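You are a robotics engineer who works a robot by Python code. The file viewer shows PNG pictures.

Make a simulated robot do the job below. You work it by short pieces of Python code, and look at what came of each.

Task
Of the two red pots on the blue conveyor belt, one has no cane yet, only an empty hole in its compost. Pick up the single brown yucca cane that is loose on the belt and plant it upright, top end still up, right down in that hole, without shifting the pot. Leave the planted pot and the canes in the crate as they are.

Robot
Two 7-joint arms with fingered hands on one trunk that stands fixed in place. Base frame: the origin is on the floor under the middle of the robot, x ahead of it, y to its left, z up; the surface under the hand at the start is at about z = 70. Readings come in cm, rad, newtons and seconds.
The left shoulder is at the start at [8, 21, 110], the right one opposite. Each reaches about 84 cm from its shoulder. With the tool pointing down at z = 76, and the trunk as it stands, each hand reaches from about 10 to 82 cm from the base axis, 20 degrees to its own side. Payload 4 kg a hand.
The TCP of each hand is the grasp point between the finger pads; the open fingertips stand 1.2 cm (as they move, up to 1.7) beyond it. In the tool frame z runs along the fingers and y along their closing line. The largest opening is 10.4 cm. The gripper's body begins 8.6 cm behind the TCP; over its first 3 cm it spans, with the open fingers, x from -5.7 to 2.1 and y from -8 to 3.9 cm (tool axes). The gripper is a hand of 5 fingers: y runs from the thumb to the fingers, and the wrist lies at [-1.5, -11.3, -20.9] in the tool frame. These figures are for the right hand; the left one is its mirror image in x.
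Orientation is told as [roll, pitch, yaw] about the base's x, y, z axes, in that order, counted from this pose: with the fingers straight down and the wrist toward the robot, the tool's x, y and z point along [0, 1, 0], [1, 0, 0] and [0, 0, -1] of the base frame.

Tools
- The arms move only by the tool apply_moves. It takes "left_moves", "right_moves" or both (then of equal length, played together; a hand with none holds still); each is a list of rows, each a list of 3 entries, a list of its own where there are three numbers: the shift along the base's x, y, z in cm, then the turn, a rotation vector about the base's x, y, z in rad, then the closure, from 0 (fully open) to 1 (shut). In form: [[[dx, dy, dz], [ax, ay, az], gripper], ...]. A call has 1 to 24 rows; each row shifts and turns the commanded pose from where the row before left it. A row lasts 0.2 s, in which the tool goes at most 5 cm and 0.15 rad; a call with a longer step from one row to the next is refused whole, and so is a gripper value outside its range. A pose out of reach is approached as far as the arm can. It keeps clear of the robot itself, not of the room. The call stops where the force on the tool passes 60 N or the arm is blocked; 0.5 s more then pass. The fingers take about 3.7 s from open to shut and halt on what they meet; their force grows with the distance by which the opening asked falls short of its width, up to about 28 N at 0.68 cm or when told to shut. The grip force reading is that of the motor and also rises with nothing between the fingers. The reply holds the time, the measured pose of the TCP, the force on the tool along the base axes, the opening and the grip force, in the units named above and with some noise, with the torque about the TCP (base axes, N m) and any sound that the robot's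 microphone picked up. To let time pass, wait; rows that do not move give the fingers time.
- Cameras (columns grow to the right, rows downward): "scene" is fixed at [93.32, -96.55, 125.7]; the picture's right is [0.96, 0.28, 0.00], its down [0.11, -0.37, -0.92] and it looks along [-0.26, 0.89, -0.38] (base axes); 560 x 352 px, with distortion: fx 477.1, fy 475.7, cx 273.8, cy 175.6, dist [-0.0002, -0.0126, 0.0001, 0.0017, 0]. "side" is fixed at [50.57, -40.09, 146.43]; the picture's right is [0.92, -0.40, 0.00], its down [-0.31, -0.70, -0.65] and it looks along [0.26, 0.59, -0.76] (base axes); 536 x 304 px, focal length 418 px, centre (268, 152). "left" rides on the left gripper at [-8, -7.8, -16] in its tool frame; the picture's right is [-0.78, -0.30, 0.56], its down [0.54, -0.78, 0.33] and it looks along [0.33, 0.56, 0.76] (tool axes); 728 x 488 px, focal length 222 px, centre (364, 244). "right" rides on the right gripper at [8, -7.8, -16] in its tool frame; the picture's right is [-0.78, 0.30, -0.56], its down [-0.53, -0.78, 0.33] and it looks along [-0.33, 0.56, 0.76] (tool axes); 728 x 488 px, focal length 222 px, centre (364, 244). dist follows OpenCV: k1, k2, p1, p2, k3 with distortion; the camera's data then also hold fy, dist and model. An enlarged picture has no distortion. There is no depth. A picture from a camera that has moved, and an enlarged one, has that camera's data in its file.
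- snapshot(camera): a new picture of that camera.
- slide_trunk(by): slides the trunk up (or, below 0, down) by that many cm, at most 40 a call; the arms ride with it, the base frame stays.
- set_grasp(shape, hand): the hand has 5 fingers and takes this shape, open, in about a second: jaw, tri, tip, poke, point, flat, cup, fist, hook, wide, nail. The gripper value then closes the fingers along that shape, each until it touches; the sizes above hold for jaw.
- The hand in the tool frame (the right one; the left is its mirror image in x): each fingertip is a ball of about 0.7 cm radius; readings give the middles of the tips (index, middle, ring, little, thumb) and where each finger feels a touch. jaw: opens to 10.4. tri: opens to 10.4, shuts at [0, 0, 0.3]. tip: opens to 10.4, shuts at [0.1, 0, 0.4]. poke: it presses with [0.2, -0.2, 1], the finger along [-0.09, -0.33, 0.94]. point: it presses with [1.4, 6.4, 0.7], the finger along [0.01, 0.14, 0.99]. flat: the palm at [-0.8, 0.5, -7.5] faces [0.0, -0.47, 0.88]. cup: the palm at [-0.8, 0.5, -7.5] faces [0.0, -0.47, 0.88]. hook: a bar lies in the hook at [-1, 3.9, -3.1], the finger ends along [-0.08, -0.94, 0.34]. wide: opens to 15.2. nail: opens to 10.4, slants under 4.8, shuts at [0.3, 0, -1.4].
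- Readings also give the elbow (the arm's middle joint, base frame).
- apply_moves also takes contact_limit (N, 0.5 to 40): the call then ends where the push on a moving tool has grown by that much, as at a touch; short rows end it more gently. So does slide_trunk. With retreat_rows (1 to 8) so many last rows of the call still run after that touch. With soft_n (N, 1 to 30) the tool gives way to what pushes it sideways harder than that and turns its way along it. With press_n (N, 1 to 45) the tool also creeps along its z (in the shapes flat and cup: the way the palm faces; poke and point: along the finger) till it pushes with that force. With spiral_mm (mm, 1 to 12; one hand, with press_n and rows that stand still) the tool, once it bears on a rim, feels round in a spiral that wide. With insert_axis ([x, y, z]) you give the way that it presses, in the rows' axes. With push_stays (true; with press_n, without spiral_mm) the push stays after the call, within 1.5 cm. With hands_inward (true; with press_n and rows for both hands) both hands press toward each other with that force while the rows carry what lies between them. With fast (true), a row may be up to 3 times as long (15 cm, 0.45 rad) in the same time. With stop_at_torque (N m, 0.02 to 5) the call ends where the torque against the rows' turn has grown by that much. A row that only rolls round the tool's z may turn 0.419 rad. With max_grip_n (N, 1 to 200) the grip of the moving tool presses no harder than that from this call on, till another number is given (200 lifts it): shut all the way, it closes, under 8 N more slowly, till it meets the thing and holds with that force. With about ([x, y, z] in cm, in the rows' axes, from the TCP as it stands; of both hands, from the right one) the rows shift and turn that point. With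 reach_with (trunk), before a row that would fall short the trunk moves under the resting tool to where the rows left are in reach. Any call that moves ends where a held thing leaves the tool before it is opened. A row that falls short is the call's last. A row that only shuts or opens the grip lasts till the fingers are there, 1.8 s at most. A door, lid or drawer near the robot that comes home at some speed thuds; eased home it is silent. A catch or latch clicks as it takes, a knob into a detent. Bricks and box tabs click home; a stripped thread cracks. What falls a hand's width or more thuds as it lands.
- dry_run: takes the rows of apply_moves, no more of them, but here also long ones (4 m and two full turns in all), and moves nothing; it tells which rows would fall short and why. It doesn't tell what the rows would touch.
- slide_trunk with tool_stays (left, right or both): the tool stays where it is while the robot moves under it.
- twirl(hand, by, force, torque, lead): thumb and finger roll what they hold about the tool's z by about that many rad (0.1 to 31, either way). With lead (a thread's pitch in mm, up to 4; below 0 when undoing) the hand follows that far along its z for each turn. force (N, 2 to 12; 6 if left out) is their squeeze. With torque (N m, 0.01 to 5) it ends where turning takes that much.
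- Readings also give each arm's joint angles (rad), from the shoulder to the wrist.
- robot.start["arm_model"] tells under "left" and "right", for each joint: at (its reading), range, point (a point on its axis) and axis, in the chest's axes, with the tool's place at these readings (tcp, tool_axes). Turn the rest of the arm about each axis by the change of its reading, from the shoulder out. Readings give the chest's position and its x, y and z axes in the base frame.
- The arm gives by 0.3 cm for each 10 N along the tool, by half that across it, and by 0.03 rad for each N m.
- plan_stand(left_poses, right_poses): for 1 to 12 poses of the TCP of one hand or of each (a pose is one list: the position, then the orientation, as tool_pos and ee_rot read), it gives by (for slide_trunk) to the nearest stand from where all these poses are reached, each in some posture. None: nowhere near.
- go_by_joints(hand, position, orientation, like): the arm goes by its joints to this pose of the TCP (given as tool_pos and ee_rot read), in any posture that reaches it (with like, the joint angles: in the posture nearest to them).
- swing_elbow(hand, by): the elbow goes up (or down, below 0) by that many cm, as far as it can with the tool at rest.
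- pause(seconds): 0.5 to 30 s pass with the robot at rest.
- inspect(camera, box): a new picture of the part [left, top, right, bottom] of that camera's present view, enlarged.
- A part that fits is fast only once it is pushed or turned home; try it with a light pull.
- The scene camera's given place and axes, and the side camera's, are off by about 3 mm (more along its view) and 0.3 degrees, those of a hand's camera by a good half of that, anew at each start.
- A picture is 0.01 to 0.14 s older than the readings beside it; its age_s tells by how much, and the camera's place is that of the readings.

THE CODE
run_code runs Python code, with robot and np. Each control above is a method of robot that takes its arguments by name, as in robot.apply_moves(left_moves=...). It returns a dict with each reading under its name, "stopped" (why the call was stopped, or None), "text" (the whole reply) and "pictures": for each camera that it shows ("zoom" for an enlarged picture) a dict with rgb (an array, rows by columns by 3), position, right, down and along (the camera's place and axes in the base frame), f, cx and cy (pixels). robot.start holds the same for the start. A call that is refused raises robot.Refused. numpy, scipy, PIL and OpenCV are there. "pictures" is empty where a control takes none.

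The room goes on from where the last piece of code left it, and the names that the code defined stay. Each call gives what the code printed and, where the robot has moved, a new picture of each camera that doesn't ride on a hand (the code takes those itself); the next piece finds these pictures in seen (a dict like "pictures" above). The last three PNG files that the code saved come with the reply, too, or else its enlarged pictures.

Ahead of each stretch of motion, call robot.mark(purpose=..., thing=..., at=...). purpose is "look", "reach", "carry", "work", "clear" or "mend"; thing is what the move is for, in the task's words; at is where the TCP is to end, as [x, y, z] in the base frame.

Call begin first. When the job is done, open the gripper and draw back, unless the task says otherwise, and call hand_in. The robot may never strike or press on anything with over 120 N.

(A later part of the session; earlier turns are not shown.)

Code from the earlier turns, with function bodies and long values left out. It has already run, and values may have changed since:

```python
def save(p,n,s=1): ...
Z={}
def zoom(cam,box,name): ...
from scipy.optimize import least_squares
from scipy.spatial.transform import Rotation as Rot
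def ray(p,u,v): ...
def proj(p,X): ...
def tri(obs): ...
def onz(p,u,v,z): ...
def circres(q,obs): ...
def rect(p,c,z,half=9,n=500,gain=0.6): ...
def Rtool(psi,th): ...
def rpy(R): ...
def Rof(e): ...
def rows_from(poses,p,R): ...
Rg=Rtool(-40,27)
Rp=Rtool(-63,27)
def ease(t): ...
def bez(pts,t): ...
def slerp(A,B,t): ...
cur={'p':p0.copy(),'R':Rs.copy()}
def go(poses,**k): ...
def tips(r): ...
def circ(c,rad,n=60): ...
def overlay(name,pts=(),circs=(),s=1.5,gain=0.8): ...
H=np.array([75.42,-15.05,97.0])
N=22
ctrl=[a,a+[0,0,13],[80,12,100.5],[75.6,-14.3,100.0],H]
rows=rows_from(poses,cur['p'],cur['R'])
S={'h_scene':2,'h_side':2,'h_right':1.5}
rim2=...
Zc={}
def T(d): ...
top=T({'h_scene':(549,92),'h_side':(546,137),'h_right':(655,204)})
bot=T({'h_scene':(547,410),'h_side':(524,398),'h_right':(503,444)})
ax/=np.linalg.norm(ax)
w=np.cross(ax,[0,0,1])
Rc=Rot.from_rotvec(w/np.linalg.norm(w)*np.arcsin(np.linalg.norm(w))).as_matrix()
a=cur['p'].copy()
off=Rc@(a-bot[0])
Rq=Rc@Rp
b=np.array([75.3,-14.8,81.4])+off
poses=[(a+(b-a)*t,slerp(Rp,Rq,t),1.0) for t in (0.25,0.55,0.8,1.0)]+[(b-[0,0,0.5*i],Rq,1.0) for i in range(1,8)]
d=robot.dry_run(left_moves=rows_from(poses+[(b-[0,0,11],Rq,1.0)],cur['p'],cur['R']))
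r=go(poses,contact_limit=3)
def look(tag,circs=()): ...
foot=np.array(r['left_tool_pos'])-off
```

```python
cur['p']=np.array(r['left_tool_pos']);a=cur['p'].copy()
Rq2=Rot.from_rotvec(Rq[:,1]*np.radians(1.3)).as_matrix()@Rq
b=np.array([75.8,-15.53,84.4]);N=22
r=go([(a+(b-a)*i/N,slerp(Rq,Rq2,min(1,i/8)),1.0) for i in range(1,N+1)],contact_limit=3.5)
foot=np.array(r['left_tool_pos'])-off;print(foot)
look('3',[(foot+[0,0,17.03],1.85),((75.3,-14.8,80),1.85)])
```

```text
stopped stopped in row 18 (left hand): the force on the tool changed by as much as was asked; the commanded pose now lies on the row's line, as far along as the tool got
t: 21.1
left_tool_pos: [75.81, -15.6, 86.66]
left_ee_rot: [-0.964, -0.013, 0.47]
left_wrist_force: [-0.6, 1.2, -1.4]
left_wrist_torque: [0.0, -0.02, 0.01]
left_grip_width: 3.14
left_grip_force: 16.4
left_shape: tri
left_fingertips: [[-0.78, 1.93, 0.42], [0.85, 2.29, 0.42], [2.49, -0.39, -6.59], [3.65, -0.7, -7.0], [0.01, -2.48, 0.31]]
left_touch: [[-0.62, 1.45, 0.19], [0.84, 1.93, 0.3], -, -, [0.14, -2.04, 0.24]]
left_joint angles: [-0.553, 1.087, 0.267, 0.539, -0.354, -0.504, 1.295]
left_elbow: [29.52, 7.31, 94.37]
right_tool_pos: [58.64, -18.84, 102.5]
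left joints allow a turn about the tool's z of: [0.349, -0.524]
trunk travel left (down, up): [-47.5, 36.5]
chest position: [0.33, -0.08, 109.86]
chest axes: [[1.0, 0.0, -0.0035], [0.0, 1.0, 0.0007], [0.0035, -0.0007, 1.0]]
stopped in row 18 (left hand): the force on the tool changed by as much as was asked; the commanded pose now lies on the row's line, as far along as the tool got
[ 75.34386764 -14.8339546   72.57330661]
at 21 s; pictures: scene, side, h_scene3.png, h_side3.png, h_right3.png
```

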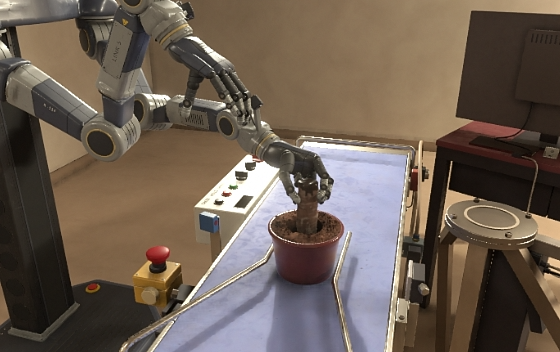

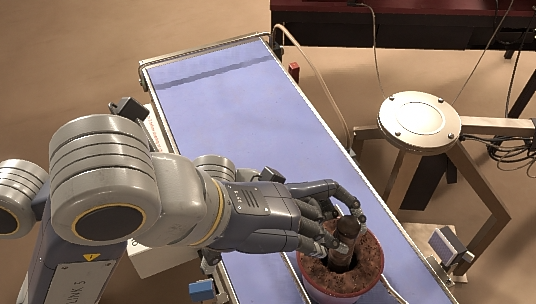

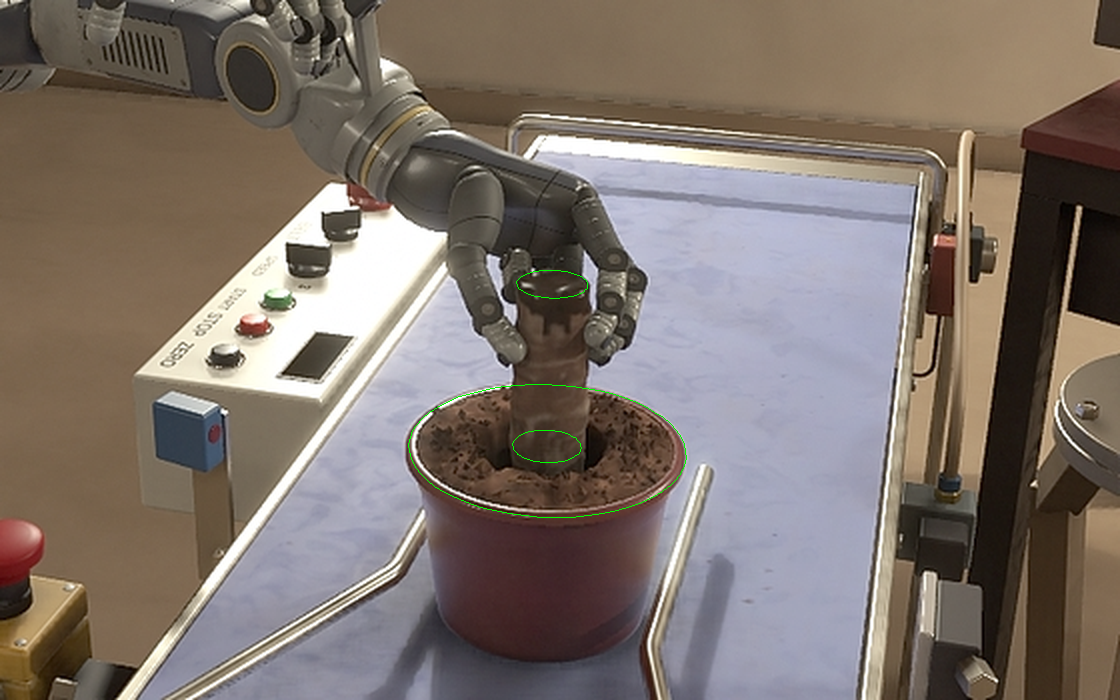

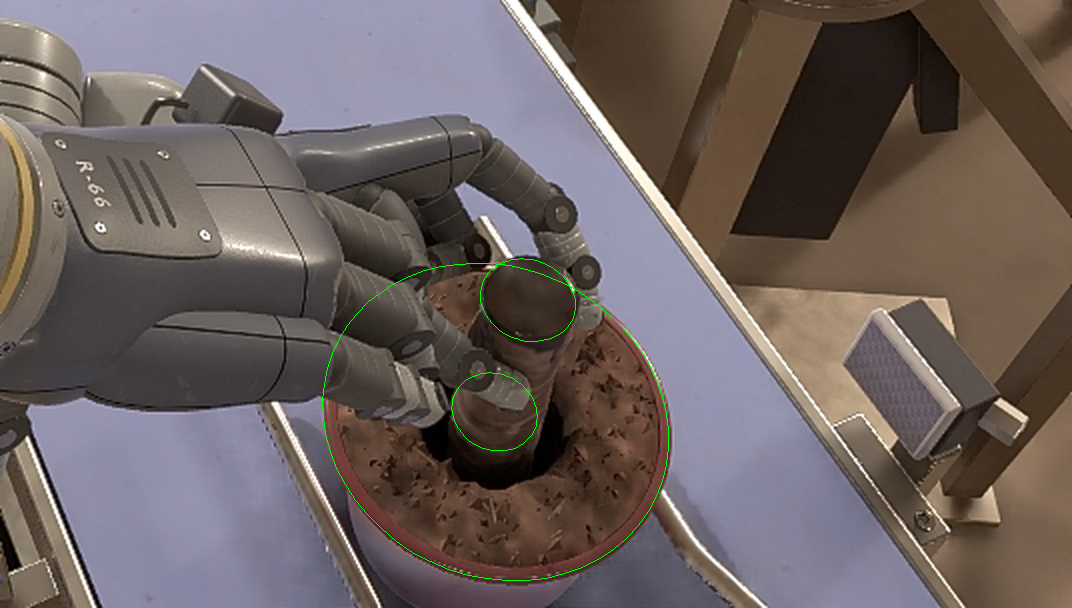

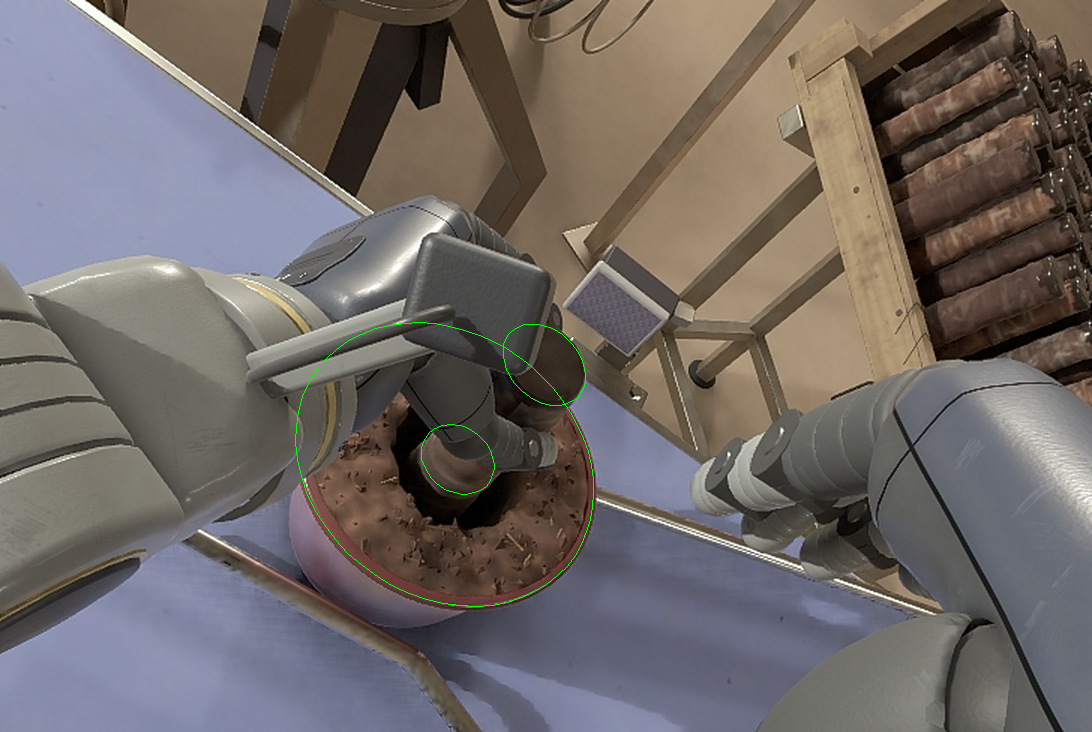

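```python
robot.mark(purpose='work',thing='yucca cane, pressed home in the hole',at=[75.8,-15.6,86.5])
r=go([(cur['p'],cur['R'],1.0)]*7,press_n=6,insert_axis=[0,0,-1])
foot=np.array(r['left_tool_pos'])-off;print(foot)
look('4',[(foot+[0,0,17.03],1.85),((75.3,-14.8,80),1.85)])
```

```text
stopped None
t: 22.7
left_tool_pos: [75.81, -15.62, 86.73]
left_ee_rot: [-0.958, -0.019, 0.469]
left_wrist_force: [0.0, 0.8, 4.4]
left_mean force: [0.11, -0.24, 2.81]
left_wrist_torque: [-0.01, -0.04, -0.05]
left_grip_width: 3.18
left_grip_force: 16.2
left_shape: tri
left_fingertips: [[-0.78, 1.93, 0.42], [0.94, 2.31, 0.25], [2.49, -0.39, -6.59], [3.65, -0.7, -7.0], [-0.04, -2.48, 0.24]]
left_touch: [[-0.77, 1.57, 0.16], [0.88, 1.85, 0.36], -, -, [-0.03, -2.08, 0.26]]
left_joint angles: [-0.552, 1.091, 0.264, 0.531, -0.363, -0.501, 1.299]
left_elbow: [29.62, 7.15, 94.52]
right_tool_pos: [58.6, -18.83, 102.53]
left joints allow a turn about the tool's z of: [0.349, -0.524]
trunk travel left (down, up): [-47.5, 36.5]
chest position: [0.3, -0.06, 109.94]
chest axes: [[1.0, 0.0, -0.0028], [0.0, 1.0, 0.0006], [0.0028, -0.0006, 1.0]]
[ 75.34386764 -14.8539546   72.64330661]
at 23 s; pictures: scene, side, h_scene4.png, h_side4.png, h_right4.png
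```

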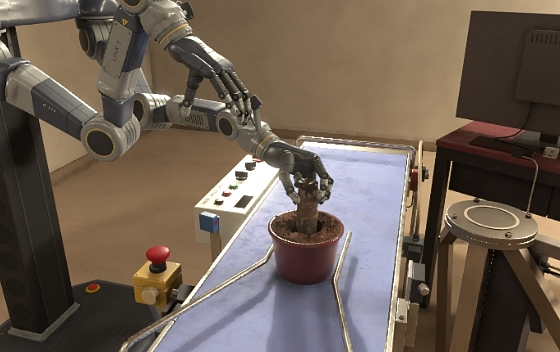

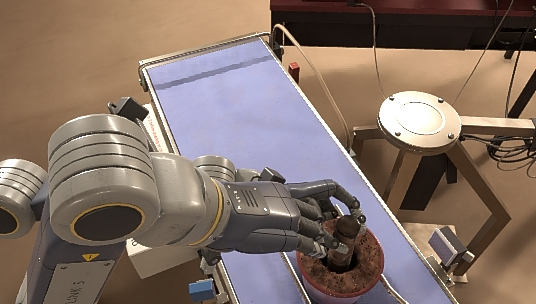

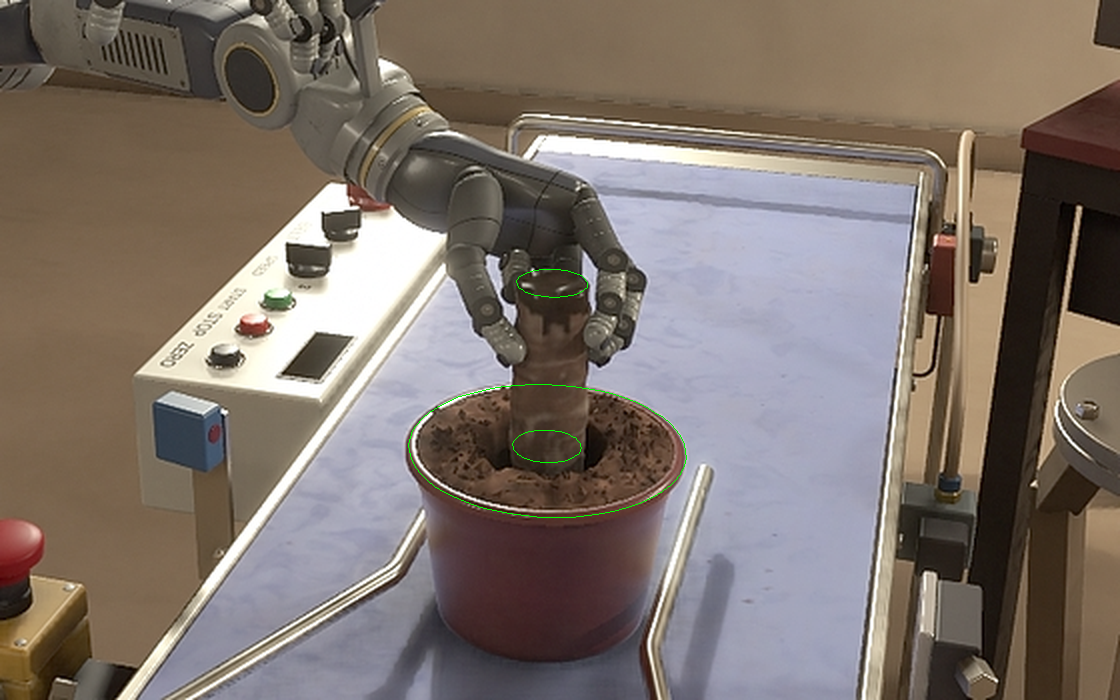

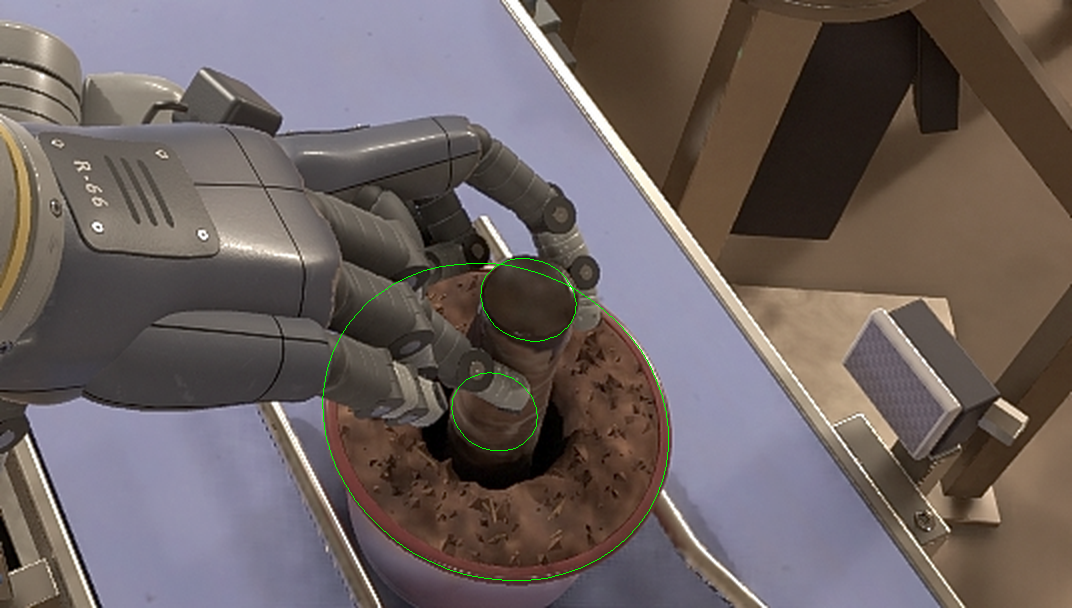

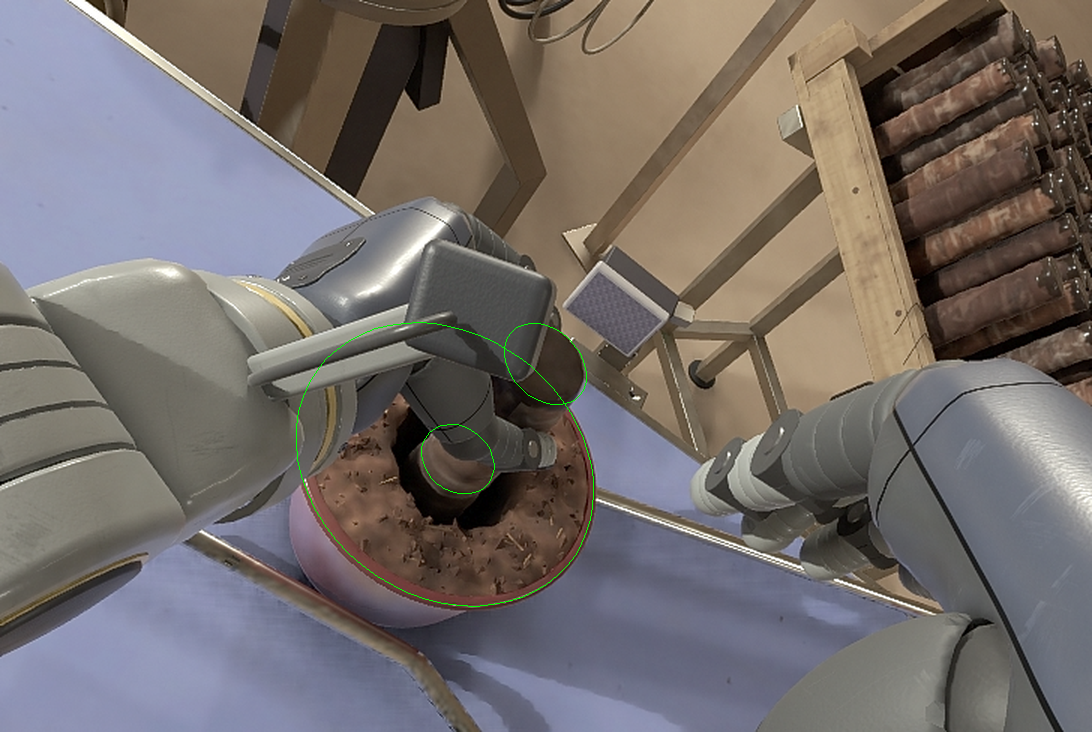

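```python
a=cur['p'].copy();Rn=cur['R'];b=a-14*Rn[:,2];N=10
poses=[(a,Rn,0.62),(a,Rn,0.35)]+[(a+(b-a)*ease(i/N),Rn,0.35*max(0,1-i/7)) for i in range(1,N+1)]
d=robot.dry_run(left_moves=rows_from(poses,cur['p'],cur['R']));print(d['text'])
assert 'every row is in reach' in d['text']
robot.mark(purpose='clear',thing='planted yucca cane',at=[float(v) for v in b])
r=go(poses)
look('5',[((75.3,-14.8,89.6),1.85),((75.3,-14.8,80),1.85)])
```

```text
every row is in reach
left fingertips at the last pose, as now bent (base frame): [[72.5, -5.2, 94.7], [72.4, -4.1, 93.3], [67.0, 0.5, 96.0], [66.4, 1.3, 95.2], [68.4, -6.8, 94.1]]
stopped None
t: 27.5
left_tool_pos: [70.47, -5.37, 94.29]
left_ee_rot: [-0.956, -0.007, 0.468]
left_wrist_force: [0.0, 0.1, -0.5]
left_wrist_torque: [-0.04, -0.02, 0.02]
left_grip_width: 10.29
left_grip_force: 0.1
left_shape: tri
left_fingertips: [[-0.86, 5.34, 0.44], [0.94, 5.93, 0.38], [2.52, -0.67, -5.61], [3.74, -0.82, -6.18], [-0.07, -5.9, 0.16]]
left_joint angles: [-0.506, 0.871, 0.29, 1.23, -0.082, -0.977, 0.995]
left_elbow: [26.86, 9.78, 89.02]
right_tool_pos: [58.64, -18.81, 102.52]
left joints allow a turn about the tool's z of: [2.094, -1.571]
trunk travel left (down, up): [-47.5, 36.5]
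chest position: [0.35, -0.04, 109.93]
chest axes: [[1.0, 0.0, -0.0033], [0.0, 1.0, 0.0005], [0.0033, -0.0005, 1.0]]
at 27 s; pictures: scene, side, h_scene5.png, h_side5.png, h_right5.png
```

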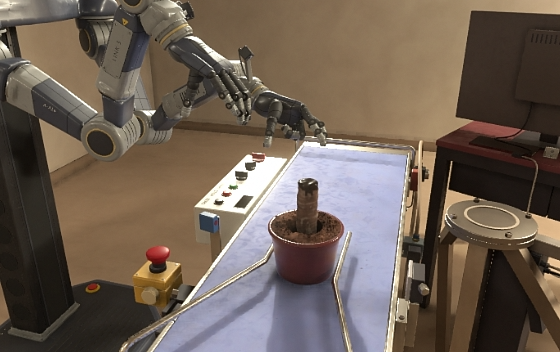

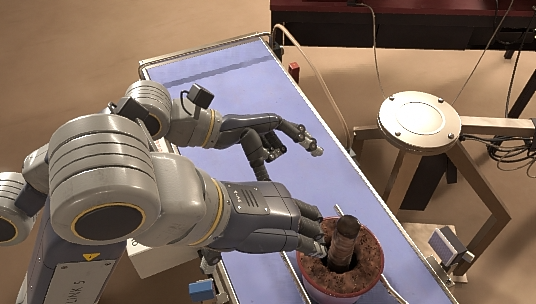

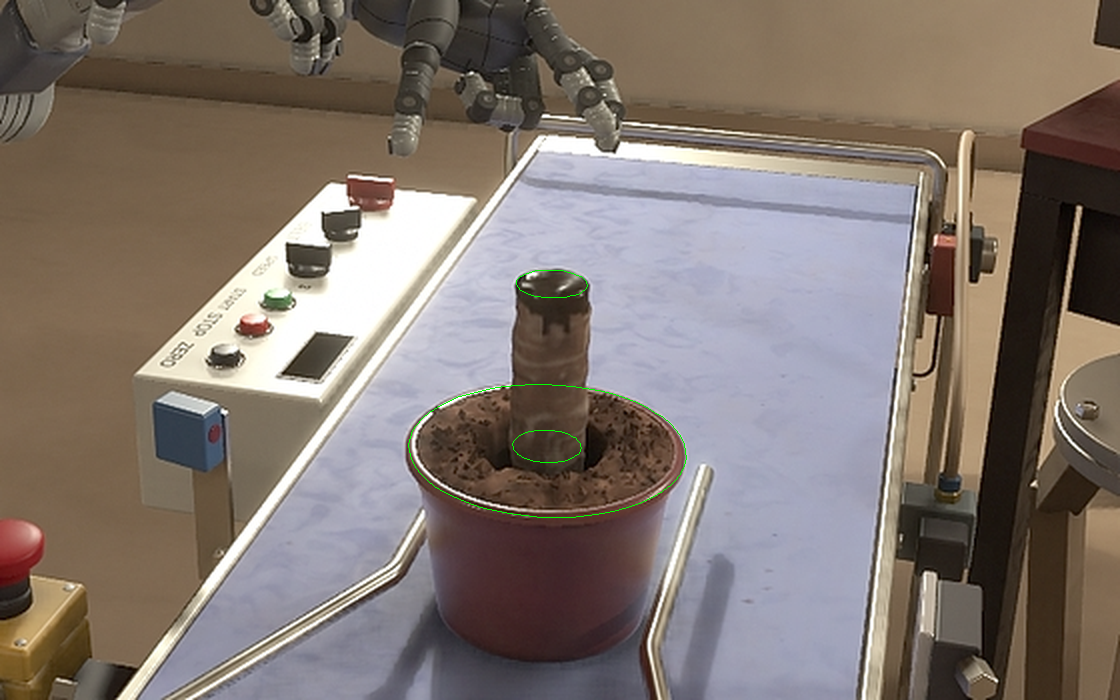

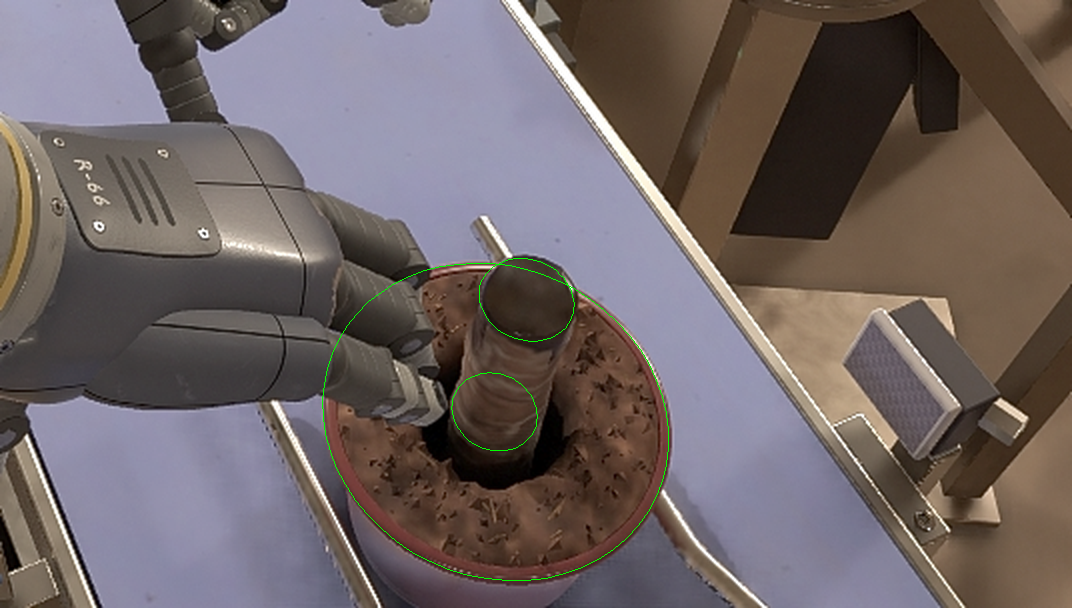

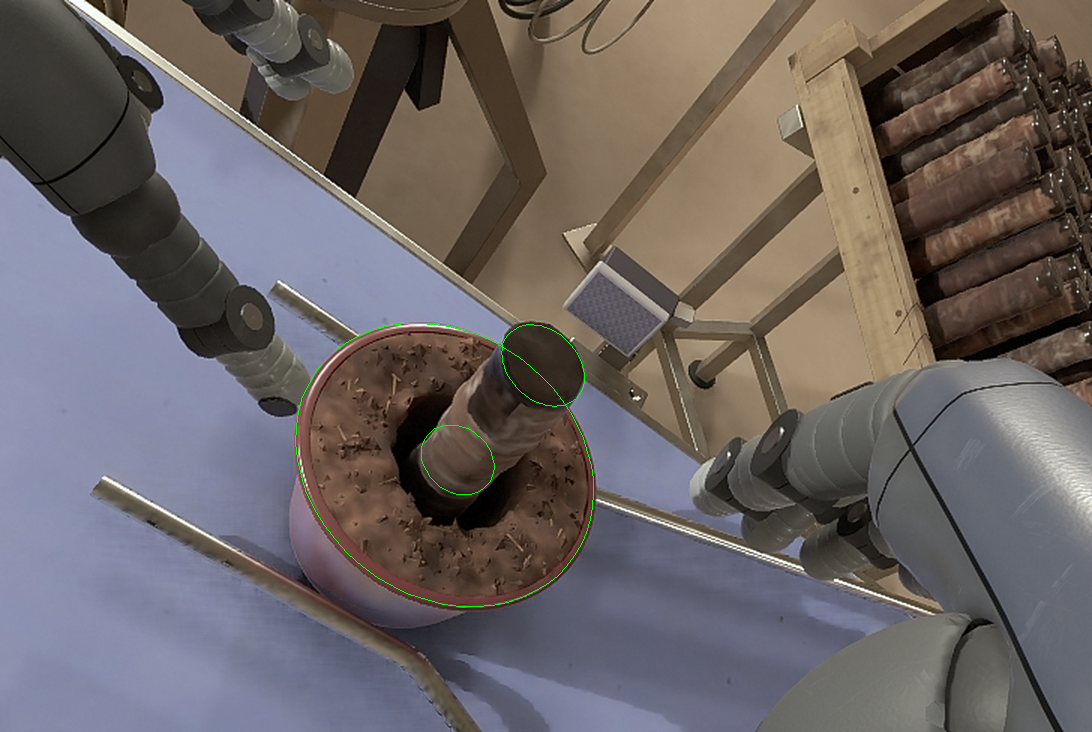

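Request:
hand_in()

```text
Handed in.
```

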